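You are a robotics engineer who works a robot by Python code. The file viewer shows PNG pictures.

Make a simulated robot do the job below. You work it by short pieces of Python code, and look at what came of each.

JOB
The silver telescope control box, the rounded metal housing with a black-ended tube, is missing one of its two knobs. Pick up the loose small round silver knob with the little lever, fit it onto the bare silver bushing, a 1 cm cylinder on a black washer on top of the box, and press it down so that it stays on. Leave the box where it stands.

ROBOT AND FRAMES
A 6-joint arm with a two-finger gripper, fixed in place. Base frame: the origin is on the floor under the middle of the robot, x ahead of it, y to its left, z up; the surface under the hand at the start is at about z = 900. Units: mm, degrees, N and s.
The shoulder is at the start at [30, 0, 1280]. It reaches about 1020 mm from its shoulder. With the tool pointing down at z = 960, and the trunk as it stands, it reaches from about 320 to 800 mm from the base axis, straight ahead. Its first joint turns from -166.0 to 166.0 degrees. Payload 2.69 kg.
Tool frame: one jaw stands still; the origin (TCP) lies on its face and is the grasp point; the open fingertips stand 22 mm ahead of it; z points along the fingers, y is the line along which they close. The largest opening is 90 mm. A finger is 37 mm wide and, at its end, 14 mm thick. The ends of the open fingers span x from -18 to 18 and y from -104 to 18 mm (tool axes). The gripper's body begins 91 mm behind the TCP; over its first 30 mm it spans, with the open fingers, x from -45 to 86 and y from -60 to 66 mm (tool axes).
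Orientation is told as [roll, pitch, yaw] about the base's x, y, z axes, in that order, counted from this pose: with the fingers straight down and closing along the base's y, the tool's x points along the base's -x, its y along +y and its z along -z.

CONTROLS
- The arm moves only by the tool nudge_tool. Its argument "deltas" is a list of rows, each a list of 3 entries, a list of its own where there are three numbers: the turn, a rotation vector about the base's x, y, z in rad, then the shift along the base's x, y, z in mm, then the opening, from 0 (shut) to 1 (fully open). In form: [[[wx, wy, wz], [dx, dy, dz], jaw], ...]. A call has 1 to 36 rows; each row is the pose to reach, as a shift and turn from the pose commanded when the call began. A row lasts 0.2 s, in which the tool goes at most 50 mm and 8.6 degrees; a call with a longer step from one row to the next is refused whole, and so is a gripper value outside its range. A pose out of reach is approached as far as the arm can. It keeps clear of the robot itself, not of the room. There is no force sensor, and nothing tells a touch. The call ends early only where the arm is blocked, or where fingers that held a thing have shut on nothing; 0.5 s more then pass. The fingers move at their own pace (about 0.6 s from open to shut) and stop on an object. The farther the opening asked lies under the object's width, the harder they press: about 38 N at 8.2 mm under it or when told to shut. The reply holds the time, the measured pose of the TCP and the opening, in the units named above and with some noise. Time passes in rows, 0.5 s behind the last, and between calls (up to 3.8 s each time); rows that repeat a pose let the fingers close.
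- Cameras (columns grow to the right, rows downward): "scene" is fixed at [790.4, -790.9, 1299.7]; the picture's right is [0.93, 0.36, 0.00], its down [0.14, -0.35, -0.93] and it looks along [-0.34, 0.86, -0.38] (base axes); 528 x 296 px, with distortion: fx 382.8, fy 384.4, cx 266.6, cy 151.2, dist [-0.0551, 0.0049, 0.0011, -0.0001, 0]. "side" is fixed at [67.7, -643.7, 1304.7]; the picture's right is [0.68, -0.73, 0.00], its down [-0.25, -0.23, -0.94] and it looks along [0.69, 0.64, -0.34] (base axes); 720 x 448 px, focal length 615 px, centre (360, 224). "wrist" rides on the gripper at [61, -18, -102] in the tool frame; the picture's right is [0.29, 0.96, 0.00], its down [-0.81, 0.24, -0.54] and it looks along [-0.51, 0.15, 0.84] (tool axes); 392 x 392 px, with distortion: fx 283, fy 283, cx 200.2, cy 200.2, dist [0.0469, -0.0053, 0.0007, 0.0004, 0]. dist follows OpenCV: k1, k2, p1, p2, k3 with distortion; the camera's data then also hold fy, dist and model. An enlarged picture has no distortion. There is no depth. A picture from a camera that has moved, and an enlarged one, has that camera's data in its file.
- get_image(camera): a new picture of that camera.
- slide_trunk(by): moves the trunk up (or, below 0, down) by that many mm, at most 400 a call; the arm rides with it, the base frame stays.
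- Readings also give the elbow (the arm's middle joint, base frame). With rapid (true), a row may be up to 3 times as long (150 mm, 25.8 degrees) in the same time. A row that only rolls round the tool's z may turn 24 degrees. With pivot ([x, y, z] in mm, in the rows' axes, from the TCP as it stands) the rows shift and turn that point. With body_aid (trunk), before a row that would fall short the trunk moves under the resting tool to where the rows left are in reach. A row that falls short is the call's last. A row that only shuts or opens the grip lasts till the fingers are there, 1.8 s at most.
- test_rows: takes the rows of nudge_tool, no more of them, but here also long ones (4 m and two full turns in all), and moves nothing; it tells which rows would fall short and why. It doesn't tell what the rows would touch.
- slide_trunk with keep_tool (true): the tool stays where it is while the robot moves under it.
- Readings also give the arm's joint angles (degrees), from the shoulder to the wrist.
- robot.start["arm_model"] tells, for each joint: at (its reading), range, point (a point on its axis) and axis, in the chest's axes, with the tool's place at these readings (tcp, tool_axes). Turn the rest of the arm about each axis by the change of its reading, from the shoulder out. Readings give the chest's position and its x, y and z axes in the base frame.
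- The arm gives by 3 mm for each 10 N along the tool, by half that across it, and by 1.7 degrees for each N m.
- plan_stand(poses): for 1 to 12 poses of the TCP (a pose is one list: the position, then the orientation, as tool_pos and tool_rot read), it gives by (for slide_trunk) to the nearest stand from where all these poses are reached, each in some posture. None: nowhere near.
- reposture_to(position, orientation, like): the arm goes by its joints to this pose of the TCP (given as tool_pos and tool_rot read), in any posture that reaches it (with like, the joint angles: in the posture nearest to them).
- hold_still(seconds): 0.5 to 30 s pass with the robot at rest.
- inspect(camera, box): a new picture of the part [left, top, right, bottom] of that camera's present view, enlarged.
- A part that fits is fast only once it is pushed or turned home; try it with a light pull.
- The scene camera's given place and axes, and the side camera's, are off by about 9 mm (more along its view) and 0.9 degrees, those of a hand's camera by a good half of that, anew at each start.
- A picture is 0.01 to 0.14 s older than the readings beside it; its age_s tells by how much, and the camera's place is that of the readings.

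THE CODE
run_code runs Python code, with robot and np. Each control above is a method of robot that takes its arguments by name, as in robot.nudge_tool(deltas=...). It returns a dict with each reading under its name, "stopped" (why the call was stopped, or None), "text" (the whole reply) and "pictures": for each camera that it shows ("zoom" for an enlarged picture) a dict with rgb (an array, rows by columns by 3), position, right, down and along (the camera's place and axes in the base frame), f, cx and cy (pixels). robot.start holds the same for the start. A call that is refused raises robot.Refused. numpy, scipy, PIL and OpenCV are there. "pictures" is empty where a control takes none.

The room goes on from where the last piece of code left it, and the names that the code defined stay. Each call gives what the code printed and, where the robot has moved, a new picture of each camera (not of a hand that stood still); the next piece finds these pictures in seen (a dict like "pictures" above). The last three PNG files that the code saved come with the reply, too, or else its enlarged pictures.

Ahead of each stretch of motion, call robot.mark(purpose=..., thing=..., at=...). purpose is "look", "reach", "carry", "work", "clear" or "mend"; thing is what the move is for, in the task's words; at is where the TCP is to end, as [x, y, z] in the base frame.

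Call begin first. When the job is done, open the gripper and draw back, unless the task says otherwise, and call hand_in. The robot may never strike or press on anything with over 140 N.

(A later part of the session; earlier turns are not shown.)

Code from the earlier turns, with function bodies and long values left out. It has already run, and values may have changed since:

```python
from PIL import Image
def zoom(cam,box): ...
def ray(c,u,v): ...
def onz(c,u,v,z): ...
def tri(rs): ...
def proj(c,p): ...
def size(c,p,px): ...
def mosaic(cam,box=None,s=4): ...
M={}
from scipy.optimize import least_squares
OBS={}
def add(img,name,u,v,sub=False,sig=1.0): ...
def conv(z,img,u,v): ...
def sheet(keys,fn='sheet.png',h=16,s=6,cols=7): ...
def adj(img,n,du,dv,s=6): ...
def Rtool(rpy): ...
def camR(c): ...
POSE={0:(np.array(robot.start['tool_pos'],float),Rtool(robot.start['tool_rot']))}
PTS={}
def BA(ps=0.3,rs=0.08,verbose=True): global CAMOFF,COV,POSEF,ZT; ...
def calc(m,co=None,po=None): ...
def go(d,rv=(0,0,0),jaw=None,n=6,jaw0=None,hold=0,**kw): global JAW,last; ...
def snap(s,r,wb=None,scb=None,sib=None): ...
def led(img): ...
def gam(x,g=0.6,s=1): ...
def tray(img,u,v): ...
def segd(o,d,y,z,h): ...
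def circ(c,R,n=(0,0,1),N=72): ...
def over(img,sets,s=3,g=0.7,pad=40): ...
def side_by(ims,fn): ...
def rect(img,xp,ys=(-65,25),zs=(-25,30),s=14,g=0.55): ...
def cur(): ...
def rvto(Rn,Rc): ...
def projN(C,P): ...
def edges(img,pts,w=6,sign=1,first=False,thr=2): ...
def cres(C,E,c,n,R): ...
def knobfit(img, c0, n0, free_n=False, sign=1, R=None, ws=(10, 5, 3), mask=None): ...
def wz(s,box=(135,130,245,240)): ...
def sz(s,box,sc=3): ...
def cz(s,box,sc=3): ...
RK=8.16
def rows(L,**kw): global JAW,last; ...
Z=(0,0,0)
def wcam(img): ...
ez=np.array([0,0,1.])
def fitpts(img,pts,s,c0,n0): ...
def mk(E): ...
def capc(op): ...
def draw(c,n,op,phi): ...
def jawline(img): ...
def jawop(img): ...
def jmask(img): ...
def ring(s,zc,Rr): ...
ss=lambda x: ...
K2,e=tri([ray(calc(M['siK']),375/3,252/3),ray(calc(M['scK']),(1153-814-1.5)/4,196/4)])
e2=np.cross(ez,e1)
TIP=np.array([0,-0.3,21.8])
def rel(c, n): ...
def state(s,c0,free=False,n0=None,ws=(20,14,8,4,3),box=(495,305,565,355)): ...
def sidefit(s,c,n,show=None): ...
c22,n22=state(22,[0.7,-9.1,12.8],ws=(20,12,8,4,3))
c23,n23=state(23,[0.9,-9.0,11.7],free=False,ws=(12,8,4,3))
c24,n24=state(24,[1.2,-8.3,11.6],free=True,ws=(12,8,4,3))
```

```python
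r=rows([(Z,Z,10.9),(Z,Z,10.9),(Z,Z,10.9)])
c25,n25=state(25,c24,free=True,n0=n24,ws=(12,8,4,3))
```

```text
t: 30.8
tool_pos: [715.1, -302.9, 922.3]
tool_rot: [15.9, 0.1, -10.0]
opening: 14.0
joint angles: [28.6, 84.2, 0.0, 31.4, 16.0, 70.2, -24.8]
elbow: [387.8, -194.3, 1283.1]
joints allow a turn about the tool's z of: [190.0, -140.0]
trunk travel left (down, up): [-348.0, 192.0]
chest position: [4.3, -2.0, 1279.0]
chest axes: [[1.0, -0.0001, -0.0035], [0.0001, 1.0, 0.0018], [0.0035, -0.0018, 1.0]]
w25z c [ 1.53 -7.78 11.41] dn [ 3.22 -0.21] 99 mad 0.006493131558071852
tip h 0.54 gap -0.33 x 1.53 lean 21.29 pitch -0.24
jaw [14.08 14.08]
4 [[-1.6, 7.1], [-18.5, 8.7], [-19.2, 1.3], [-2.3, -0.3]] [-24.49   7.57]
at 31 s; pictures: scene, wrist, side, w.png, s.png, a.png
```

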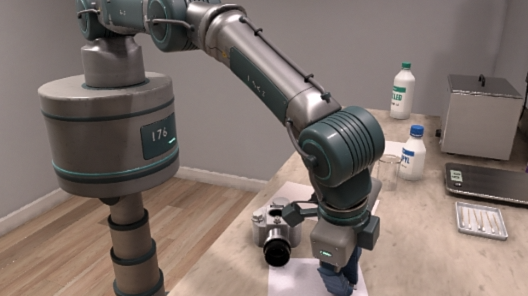

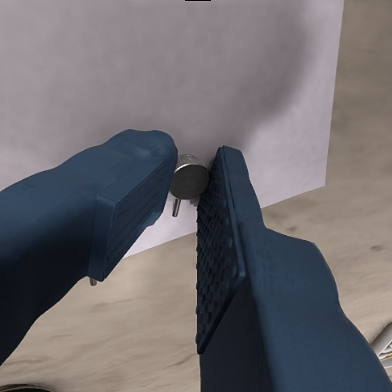

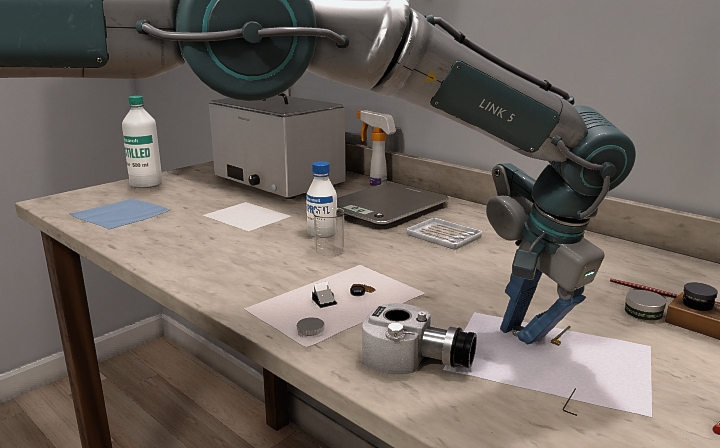

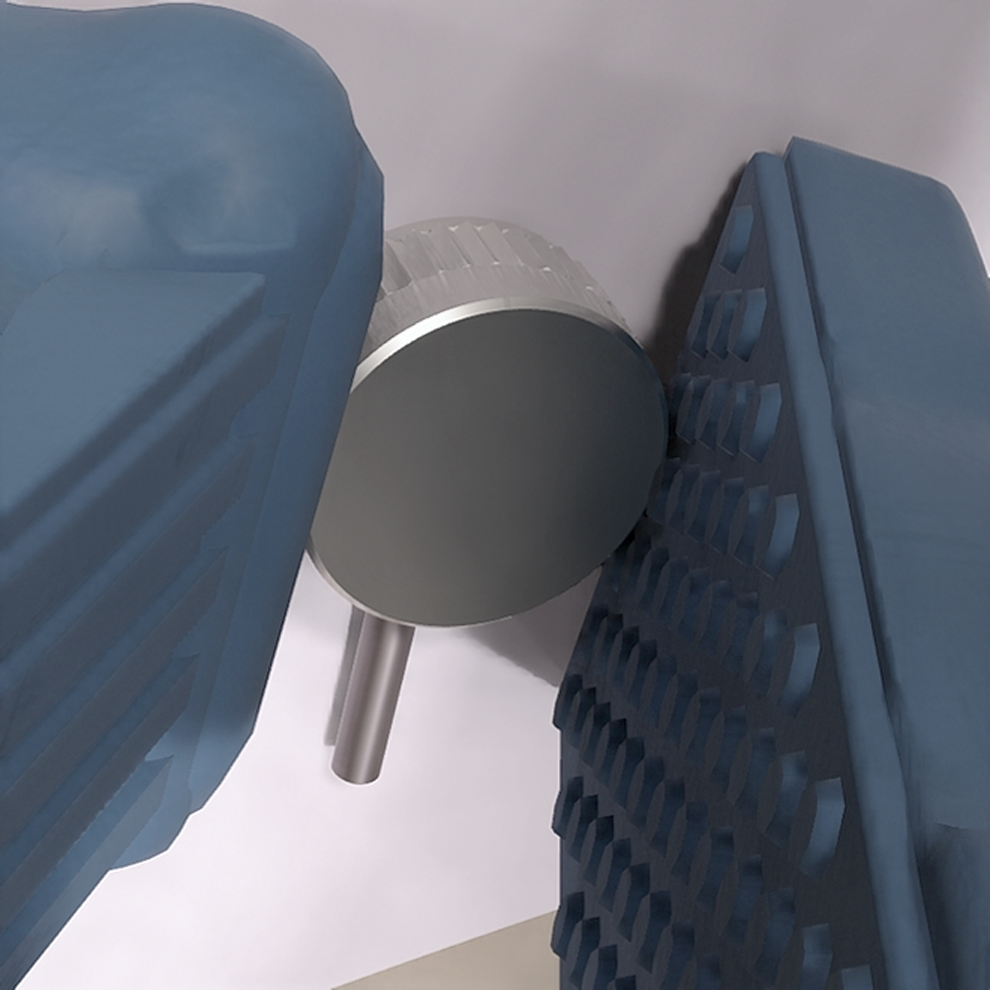

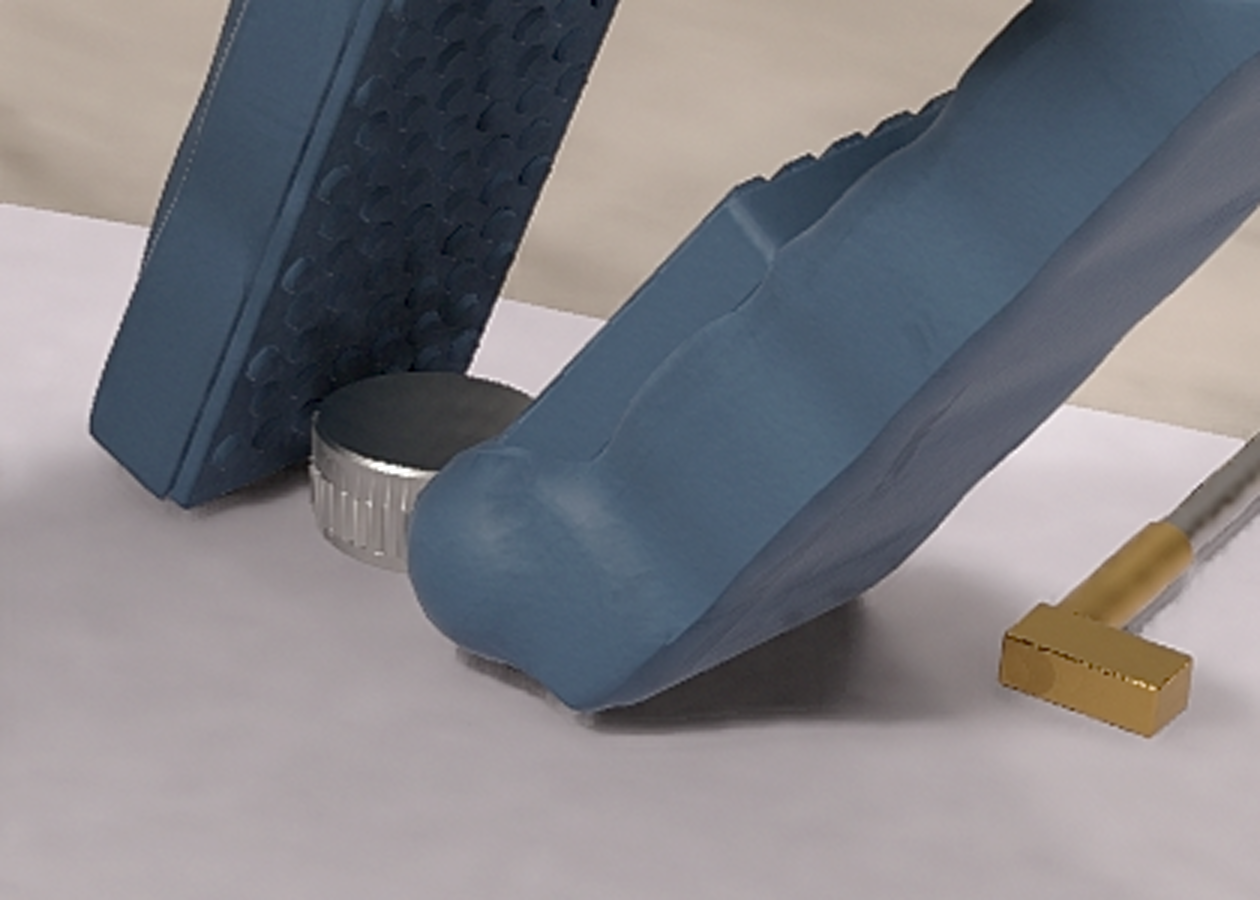

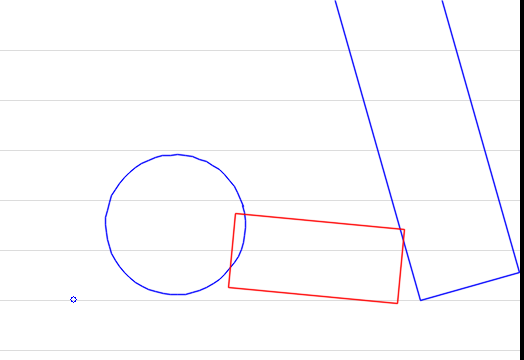

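```python
robot.mark(purpose='carry',thing='small round silver knob, to the bare bushing on the box',at=[585,-246,982])
r=rows([(Z,a*ez,10.9) for a in (0.8,2.0,3.5,5.0,6.0)])
c26,n26=state(26,c25,free=True,n0=n25,ws=(12,8,4,3),box=(495,300,565,350))
```

```text
t: 32.0
tool_pos: [714.2, -301.7, 927.1]
tool_rot: [15.9, 0.1, -10.0]
opening: 11.1
joint angles: [28.6, 83.5, 0.0, 32.1, 16.0, 70.2, -24.8]
elbow: [387.8, -193.2, 1285.1]
joints allow a turn about the tool's z of: [190.0, -140.0]
trunk travel left (down, up): [-348.0, 192.0]
chest position: [4.8, -1.9, 1279.0]
chest axes: [[1.0, 0.0001, -0.0039], [0.0, 1.0, 0.0018], [0.0039, -0.0018, 1.0]]
w26z c [ 0.4  -6.   14.11] dn [ 15.89 -14.39] 25 mad 0.10503204175981296
tip h 4.93 gap -0.67 x 0.40 lean 38.01 pitch 12.15
jaw [11.03 11.16]
4 [[0.3, 2.6], [-15.5, 9.0], [-18.3, 2.1], [-2.5, -4.3]] [-21.87   9.28]
at 32 s; pictures: scene, wrist, side, w.png, s.png, a.png
```

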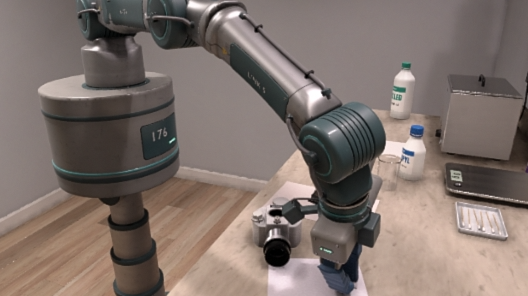

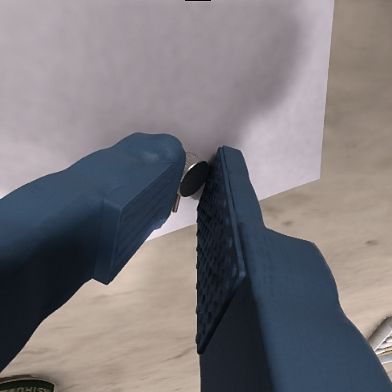

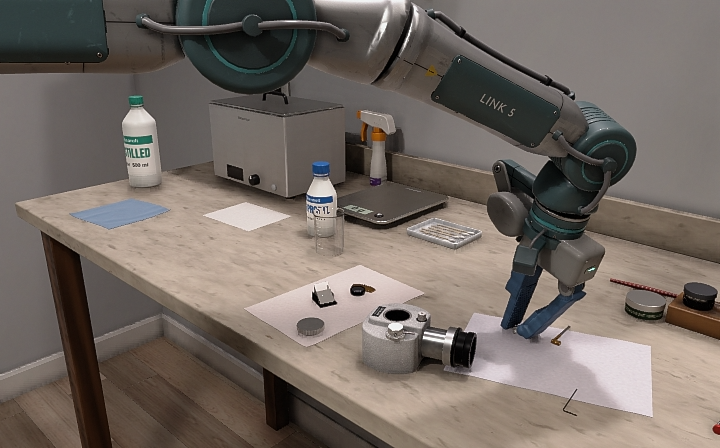

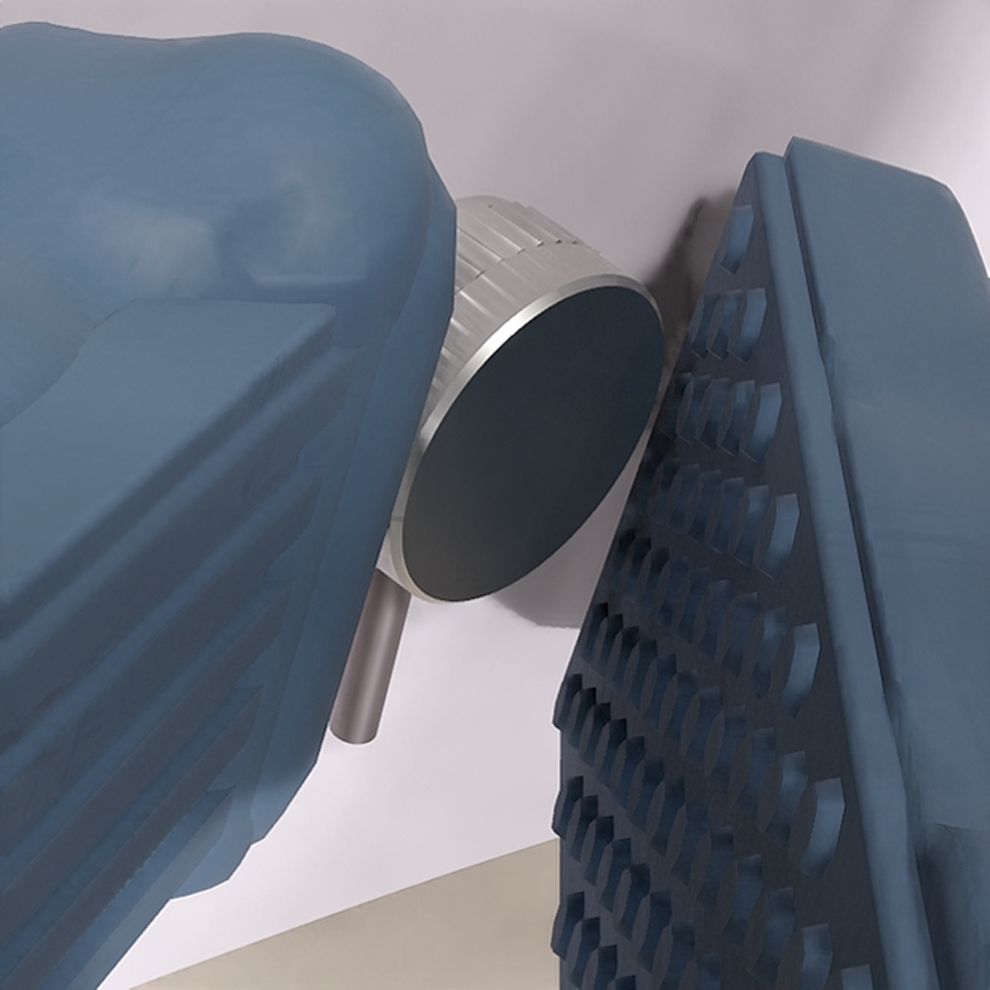

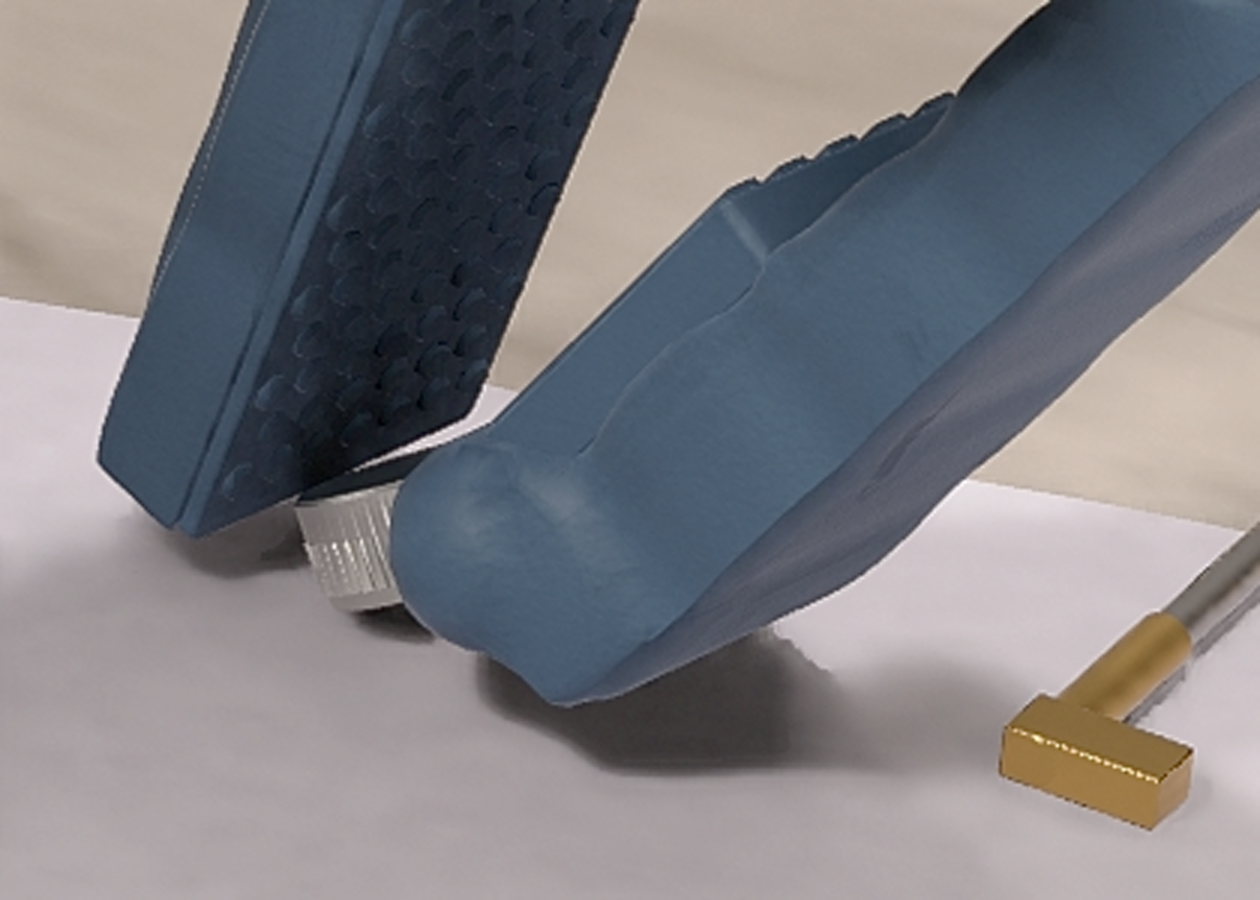

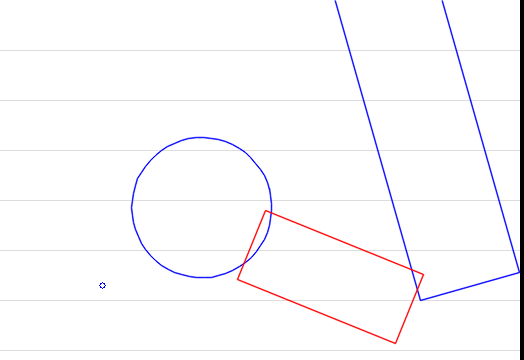

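```python
c26,n26=fitpts('w26z',[(610,286),(560,300),(500,348),(450,410),(412,485),(402,540),(412,582),(450,601),(500,590),(560,547),(620,473),(655,395),(663,340),(645,298)],1.5,[1.5,-6.5,14],[0,.7,-.71])
c26,n26=knobfit('w26z',c26,n26/np.linalg.norm(n26),True,ws=(4,3,2),mask=jmask('w26z'));rel(c26,n26)
side_by([draw(c25,n25,14.08,15.9),draw(c26,n26,11.1,15.9)],'a.png')
POSEF[26]=POSE[26];t,R=POSE[26]
side_by([over('w26z',[circ(t+R@c26,RK,R@n26),circ(t+R@(c26-7.5*n26),8.5,R@n26)],3,pad=20)],'b.png')
```

```text
man [ 1.69 -5.71 14.49  4.13  1.67] [-0.    0.08 -0.05 -0.06  0.04  0.03  0.03 -0.08  0.01  0.03  0.02 -0.04
  0.02 -0.02]
w26z c [ 1.63 -5.71 14.69] dn [-0.44 -0.19] 174 mad 0.008595956121830284
tip h 6.84 gap -0.02 x 1.63 lean 48.30 pitch -1.02
4 [[-1.6, 7.1], [-18.5, 8.7], [-19.2, 1.3], [-2.3, -0.3]] [-24.49   7.57]
4 [[0.0, 0.8], [-14.3, 9.9], [-18.3, 3.6], [-4.0, -5.5]] [-21.88   9.27]
at 32 s; pictures: a.png, b.png
```

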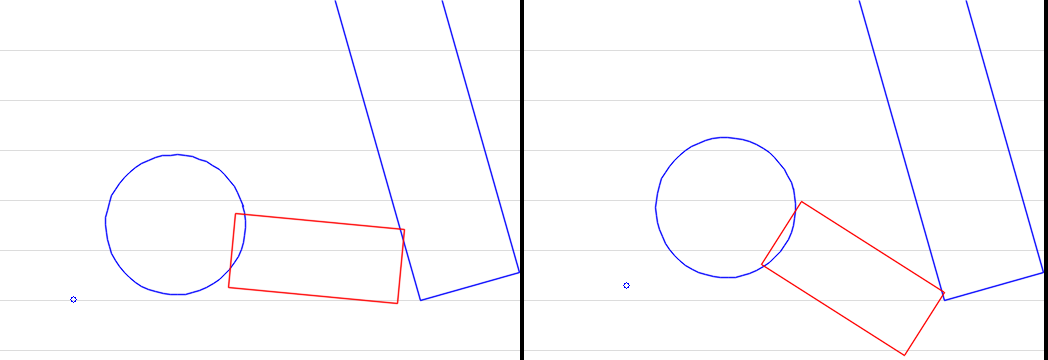

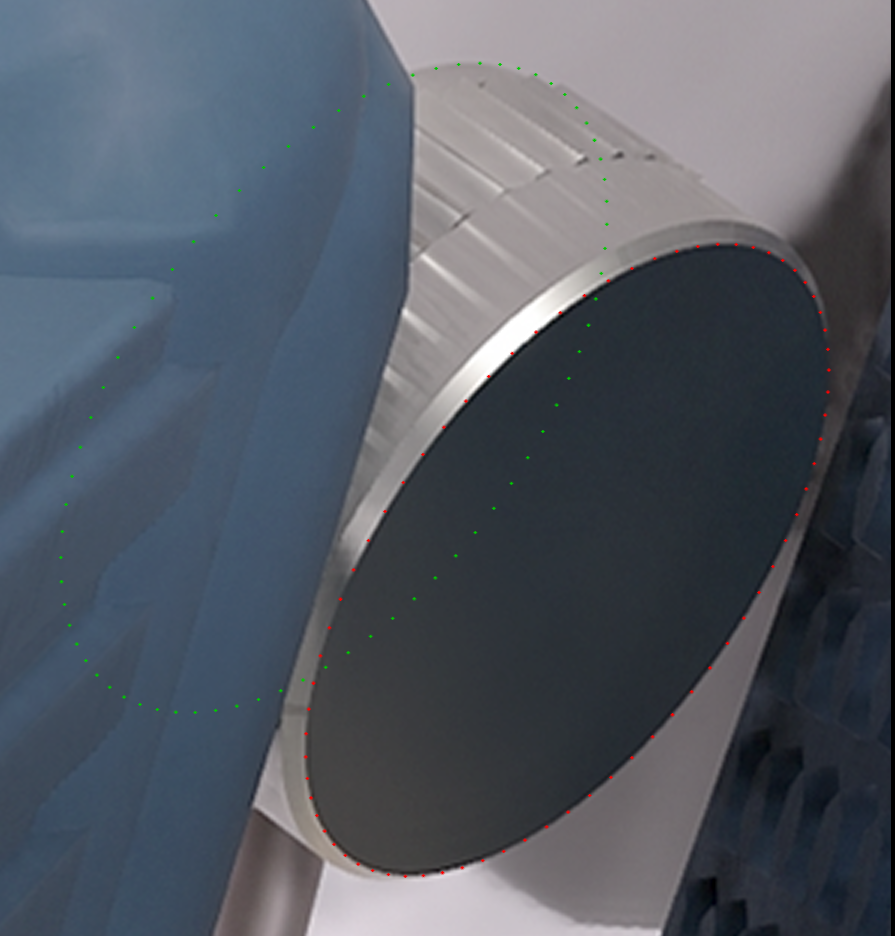

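```python
# lever geometry from earlier wrist views (knob flat on the paper)
def lever(img,c,n,uv,depth):
    o,d=ray(wcam(img),uv[0]/1.5,uv[1]/1.5);p=o+d*((c-depth*n-o)@n)/(d@n);v=p-(c-depth*n);return v,np.linalg.norm(v)
le=tri([ray(calc(M['siK']),556/3,233/3),ray(calc(M['scK']),(1478-814-1.5)/4,382/4)]);print(le,le[0]-K2,np.linalg.norm((le[0]-K2)[:2]))
v,l=lever('w23z',c23,n23,(344,780),4.9-1.4);print(v,l,np.degrees(np.arctan2(*(POSE[23][1]@v)[[1,0]])))
YAW=-99;PHI=3.0
f1=np.array([np.cos(np.radians(YAW)),np.sin(np.radians(YAW)),0]);f2=np.cross(ez,f1)
Rg=Rtool([PHI,0,YAW]);grasp=K2-7.5*ez+23.0*f2-Rg@TIP;pre=grasp+14*ez+0.7*f2
t,R=cur();D=pre-t;rv=rvto(Rg,R);print(grasp,D,rv,np.linalg.norm(rv))
w=np.array([.3,.7,1,1,1,1,1,1,1,1,1,.7,.3]);s=np.cumsum(w)/w.sum()
L=[(Z,Z,21.0),(Z,1*ez,21.0),(Z,8*ez,21.0)]
for i,a in enumerate(s):
    Ri=Rtool([15.9+(PHI-15.9)*ss(a*1.3),0.1*(1-a),-10+(YAW+10)*a]);h=13+(D[2]-13)*ss((a-.5)*2)
    L.append((rvto(Ri,R),np.r_[D[:2]*a,h],21+14*ss(a*1.3)))
print(robot.test_rows(deltas=[[list(np.radians(a)),list(map(float,b)),c/90] for a,b,c in L])['text'])
robot.mark(purpose='mend',thing='loose small round silver knob, to grip it lengthwise',at=[float(a) for a in grasp])
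r=rows(L)
wz(27,(95,105,245,240));sz(27,[490,295,570,355]);cz(27,[315,255,385,296],3)
```

```text
(array([ 734.58, -311.49,  902.91]), [0.2437846768050261, 0.2437846768049376]) [21.2  -2.91 -5.89] 21.39807210415122
[-20.12   0.13   0.04] 20.11588068600057 -9.603300129411894
[ 735.27 -312.05  923.09] [ 21.76 -10.46   9.99] [ -8.39  11.57 -88.58] 89.72458949028719
every row is in reach
t: 35.9
tool_pos: [734.8, -312.6, 935.7]
tool_rot: [2.8, 0.1, -98.9]
opening: 34.1
joint angles: [24.2, 79.0, 0.0, 39.0, 1.0, 59.1, 74.2]
elbow: [400.6, -167.0, 1317.6]
joints allow a turn about the tool's z of: [90.0, -240.0]
trunk travel left (down, up): [-348.0, 192.0]
chest position: [5.3, -2.2, 1278.5]
chest axes: [[1.0, 0.0, -0.0043], [0.0, 1.0, 0.0017], [0.0043, -0.0017, 1.0]]
at 36 s; pictures: scene, wrist, side, w.png, s.png, c.png
```

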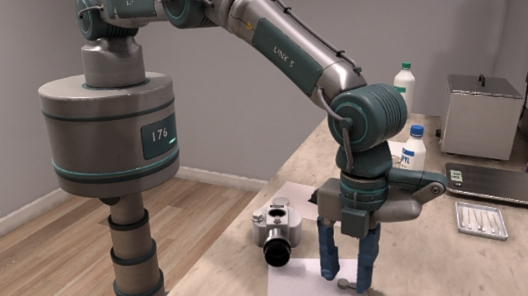

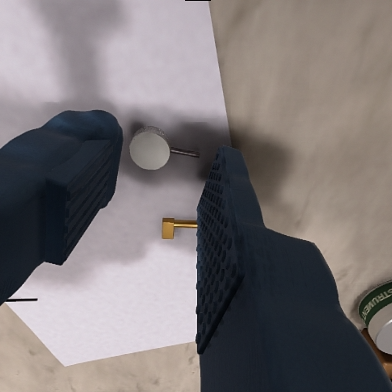

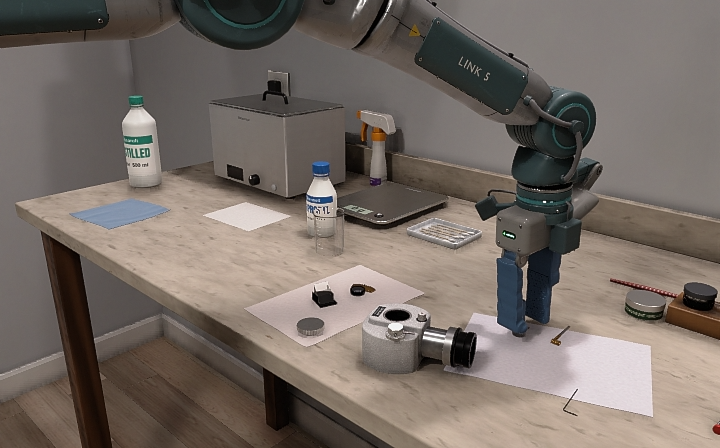

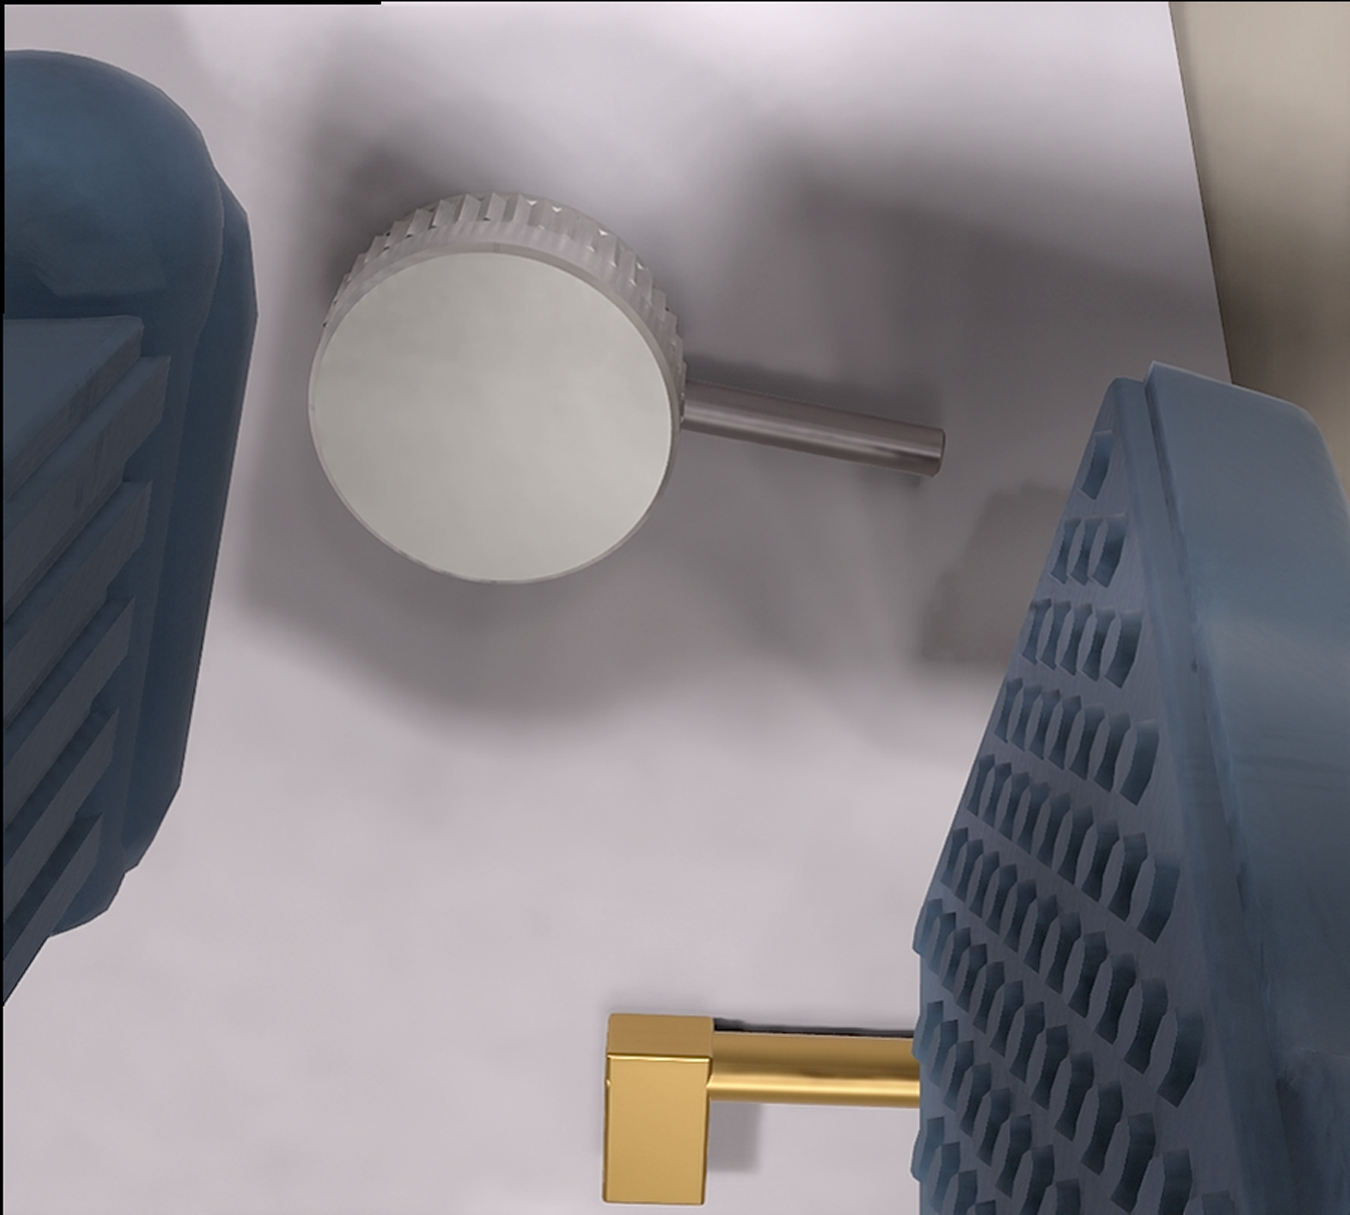

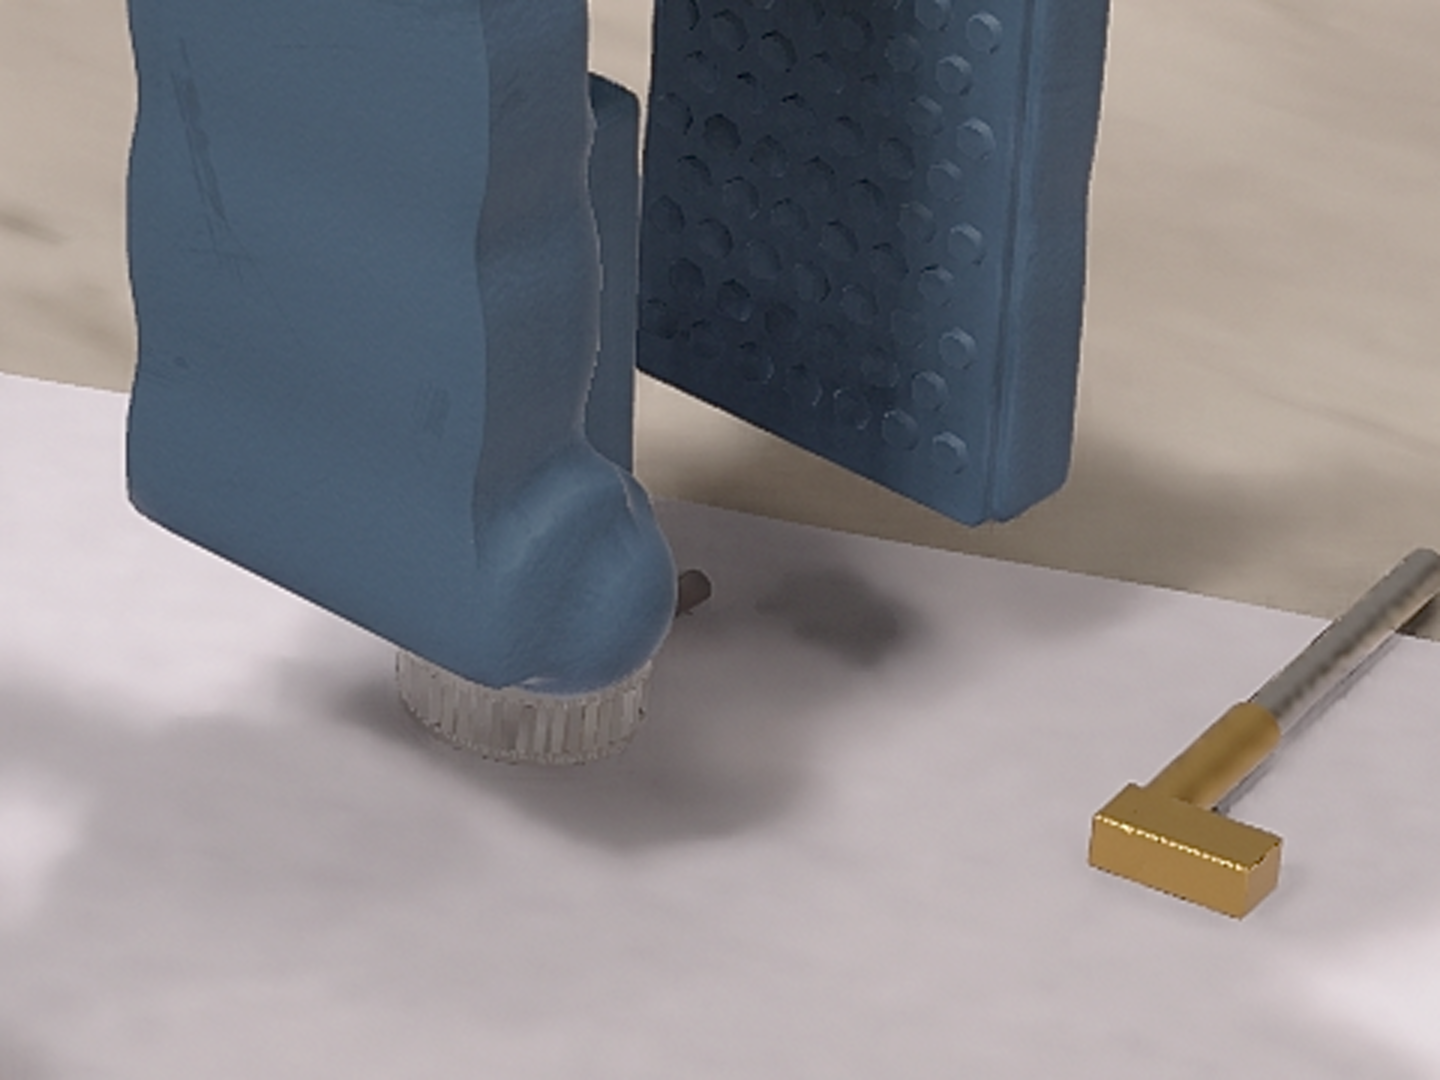

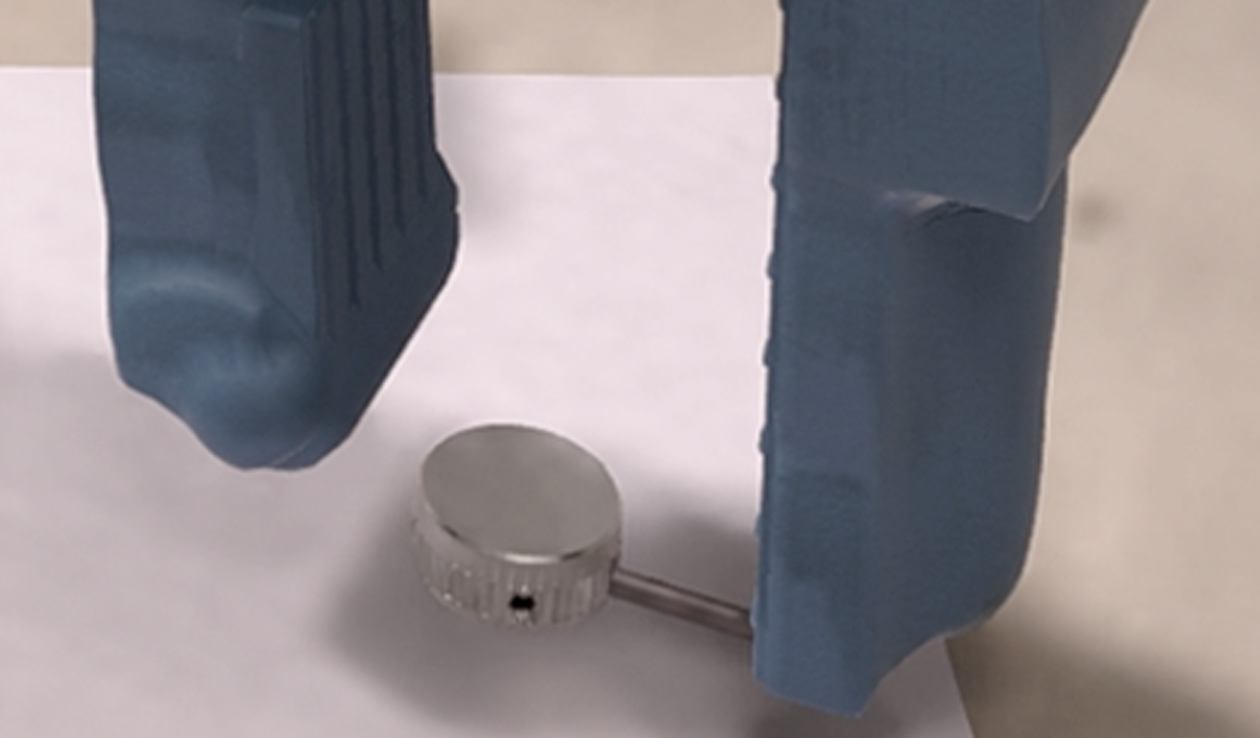

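```python
t,R=cur();up=R.T@ez
c27,n27=knobfit('w27z',[2,-23,26.5],up,False,sign=-1,ws=(20,12,8,4,3));rel(c27,n27);knobfit('w27z',c27,up,True,sign=-1,ws=(4,3))
for dep in (4,4.5,5,5.5,6):
    a,_=lever('w27z',c27,n27,(687,404),dep);b,l=lever('w27z',c27,n27,(941,452),dep);d=b-a
    print(dep,a,b,l,'ang end %.1f dir %.1f'%(np.degrees(np.arctan2(b[0],b[1])),np.degrees(np.arctan2(d[0],d[1]))))
print('dia',np.linalg.norm(lever('w27z',c27,n27,(940,427),5)[0]-lever('w27z',c27,n27,(932,476),5)[0]))
for img,uv in (('si27z',(977,526)),('sc27z',(756,680))): add(img,'t_tipf',(uv[0]-1)/3,(uv[1]-1)/3,sig=1.5)
ra=[ray(calc(M[i]),*OBS[(i,'t_tipf')][:2]) for i in ('si27z','sc27z')];p,e=tri(ra);print(p,e,t+R@PTS['t_tipf']);POSEF[27]=(p-R@PTS['t_tipf'],R)
print('knob world',POSEF[27][0]+R@c27, 'tri',tri([ray(wcam('w27z'),*proj(wcam('w27z'),c27)),tray('sc27z',520/3,489/3)]))
print('lever end',tri([ray(wcam('w27z'),941/1.5,452/1.5),tray('si27z',694/3,586/3)]),'root',tri([ray(wcam('w27z'),687/1.5,404/1.5),tray('sc27z',612/3,579/3)]))
rs=[tray('sc27z',(u-1)/3,(v-1)/3) for u,v in [(305,468),(345,442),(400,355),(455,262),(460,225)]]+[tray('si27z',(u-1)/3,(v-1)/3) for u,v in [(678,595),(668,545),(668,640)]]+[ray(wcam('w27z'),u/1.5,v/1.5) for u,v in [(247,215),(258,317),(220,545),(181,782),(140,862)]]
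so=least_squares(lambda x:[segd(o,d,*x[:3])-x[3] for o,d in rs],[-42,11,11.5,7]);print('cap',so.x,so.fun,capc(34.1))
```

```text
w27z c [  3.79 -25.77  24.27] dn [0. 0.] 180 mad 0.031129708593235605
tip h 11.20 gap 16.99 x 3.79 lean 2.80 pitch 0.10
w27z c [  3.79 -25.73  24.23] dn [1.32 0.74] 180 mad 0.01422065070869305
4 [1.54 8.68 0.43] [ 2.37 21.02  1.03] 21.176023444805228 ang end 6.4 dir 3.9
4.5 [1.33 8.71 0.43] [ 2.17 21.11  1.04] 21.243193848540162 ang end 5.9 dir 3.9
5 [1.12 8.75 0.43] [ 1.96 21.2   1.04] 21.312601427792938 ang end 5.3 dir 3.9
5.5 [0.9  8.78 0.43] [ 1.75 21.29  1.04] 21.384224398721166 ang end 4.7 dir 3.9
6 [0.69 8.82 0.43] [ 1.54 21.38  1.05] 21.458040577633238 ang end 4.1 dir 3.9
dia 2.6081295821932953
[ 735.51 -328.57  914.34] [0.03692867043990563, 0.03692867043978309] [ 733.99 -328.07  913.9 ]
knob world [ 712.67 -305.51  910.66] tri (array([  2.84, -25.8 ,  26.38]), [0.08705439853724158, 0.08705439853726646])
lever end (array([ 4.23, -4.33, 33.86]), [0.03147089773516878, 0.03147089773518816]) root (array([  3.43, -17.4 ,  32.98]), [0.2187040817406658, 0.21870408174068895])
cap [-46.66   9.53  10.11  11.93] [-0.36  0.09  0.01  0.01 -0.27  0.21 -0.15  0.11  0.21  0.21  0.1   0.09
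 -0.25] (array([-41.8 ,  11.38]), np.float64(0.06869181197694357))
at 36 s; pictures: none, as the robot has not moved
```

```python
so=least_squares(lambda x:[segd(o,d,*x[:3])-7 for o,d in rs],[-42,11,11.5]);print('cap',so.x,so.fun)
c27,n27=knobfit('w27z',[2.8,-25.85,26.5],up,False,sign=-1,ws=(2.5,2,2));rel(c27,n27)
print('knob world',POSEF[27][0]+R@c27)
for dep in (4.5,5,5.5,6):
    a,_=lever('w27z',c27,n27,(687,404),dep);b,l=lever('w27z',c27,n27,(941,452),dep);d=b-a
    print(dep,a,b,l,'ang end %.1f dir %.1f'%(np.degrees(np.arctan2(b[0],b[1])),np.degrees(np.arctan2(d[0],d[1]))))
t=POSEF[27][0];u=np.array([np.sin(np.radians(4.2)),np.cos(np.radians(4.2)),0]);u-=n27*(u@n27);u/=np.linalg.norm(u)
W=lambda P:np.array(P)@R.T+t
sets=[W(circ(c27,RK,n27)),W(circ(c27-7.5*n27,8.5,n27)),W([c27-5.5*n27+s_*u for s_ in np.linspace(8.7,21.8,10)])]
side_by([over('w27z',sets,2,pad=20),over('sc27z',sets,4,pad=10)],'a.png')
uw=np.array([21.2,-2.91,0])/21.4
sets=[circ(K2,RK),circ(K2-7.5*ez,8.5),[K2-5.5*ez+s_*uw for s_ in np.linspace(8.7,21.8,10)],circ(K2-5.5*ez+21.8*uw,1.3,uw,16)]
side_by([over('siK',sets,5,pad=10),over('scK',sets,6,pad=10)],'b.png')
```

```text
cap [-42.04  10.82  12.89] [-0.25  0.18  0.19 -0.05 -0.63  0.18  0.21  0.31 -0.32  0.31  0.27  0.25
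 -0.48]
w27z c [  3.26 -25.71  25.49] dn [0. 0.] 173 mad 0.013522532415397137
tip h 12.42 gap 16.94 x 3.26 lean 2.80 pitch 0.10
knob world [ 712.7  -306.05  909.44]
4.5 [1.33 8.68 0.43] [ 2.18 21.21  1.04] 21.351225746785424 ang end 5.9 dir 3.9
5 [1.12 8.72 0.43] [ 1.97 21.3   1.05] 21.420592662031073 ang end 5.3 dir 3.9
5.5 [0.91 8.76 0.43] [ 1.76 21.39  1.05] 21.49216410408033 ang end 4.7 dir 3.9
6 [0.69 8.79 0.43] [ 1.55 21.48  1.05] 21.565918124261984 ang end 4.1 dir 3.9
at 36 s; pictures: a.png, b.png
```

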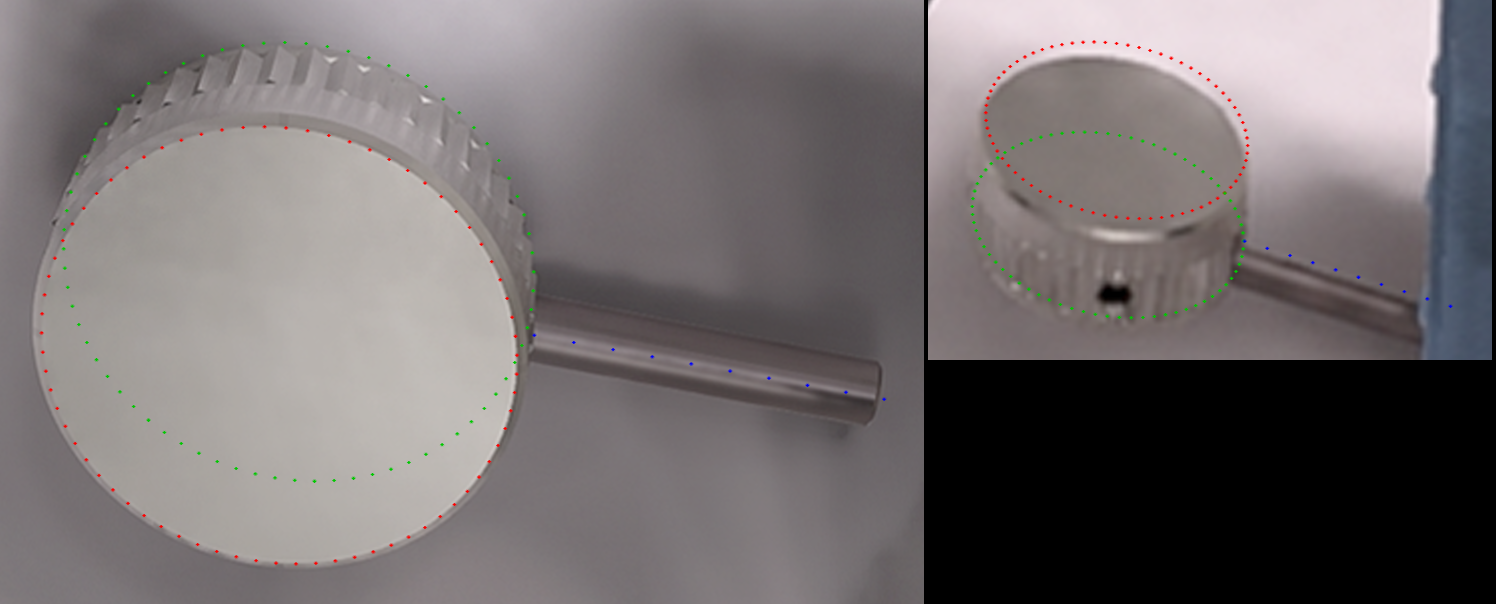

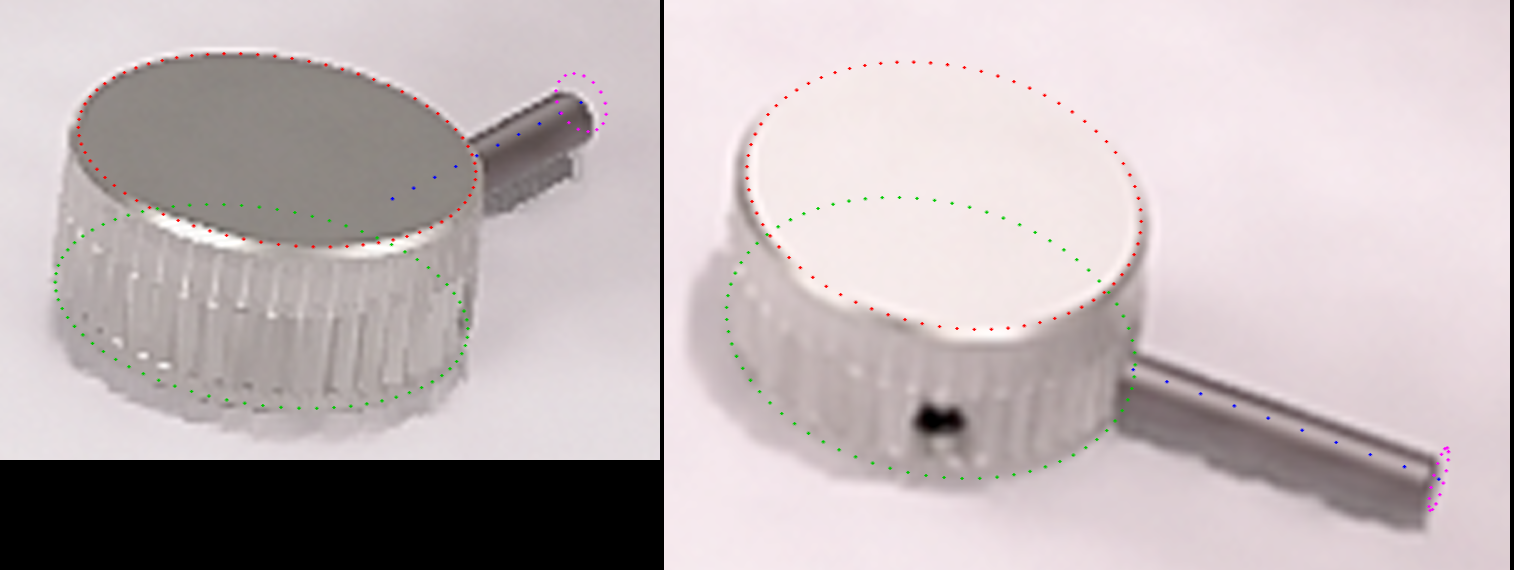

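```python
t,R=cur();YAW=-94.9;f1=np.array([np.cos(np.radians(YAW)),np.sin(np.radians(YAW)),0]);f2=np.cross(ez,f1)
Rg=Rtool([2.4,0,YAW]);Kw=t+R@[2.9,-25.8,26.3];grasp=Kw-7.5*ez+22.3*f2-Rg@TIP;D=grasp+1.3*ez-t;rv=rvto(Rg,R);print(D,rv)
r=rows([(rv*a,np.r_[D[:2]*a,D[2]*b],35.0) for a,b in ((.45,.1),(.9,.4),(1,.75),(1,.95),(1,1))])
def lstate(s,c0,free=False,ws=(16,10,5,2.5,2),sbox=(490,300,570,355),cbox=(320,262,380,296)):
    wz(s,(105,125,245,230));sz(s,sbox,2.5);cz(s,cbox,3);t,R=cur();img='w%dz'%s
    c,n=knobfit(img,c0,R.T@ez,free,sign=0,ws=ws);rel(c,n);return c,n
c28,n28=lstate(28,[0,-22.3,13.6])
```

```text
[ -2.13   4.85 -11.93] [-0.05  0.41  4.  ]
t: 37.2
tool_pos: [734.1, -306.3, 924.7]
tool_rot: [2.5, 0.0, -95.0]
opening: 34.1
joint angles: [23.8, 79.8, 0.0, 39.1, 0.9, 58.5, 70.9]
elbow: [401.9, -163.6, 1314.3]
joints allow a turn about the tool's z of: [100.0, -240.0]
trunk travel left (down, up): [-348.0, 192.0]
chest position: [5.2, -2.1, 1278.5]
chest axes: [[1.0, 0.0, -0.0042], [0.0, 1.0, 0.0017], [0.0042, -0.0017, 1.0]]
w28z c [ -0.43 -23.21  14.89] dn [0. 0.] 180 mad 0.014519091141857565
tip h 1.59 gap 14.44 x -0.43 lean 2.50 pitch -0.00
at 37 s; pictures: scene, wrist, side, w.png, s.png, c.png
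```

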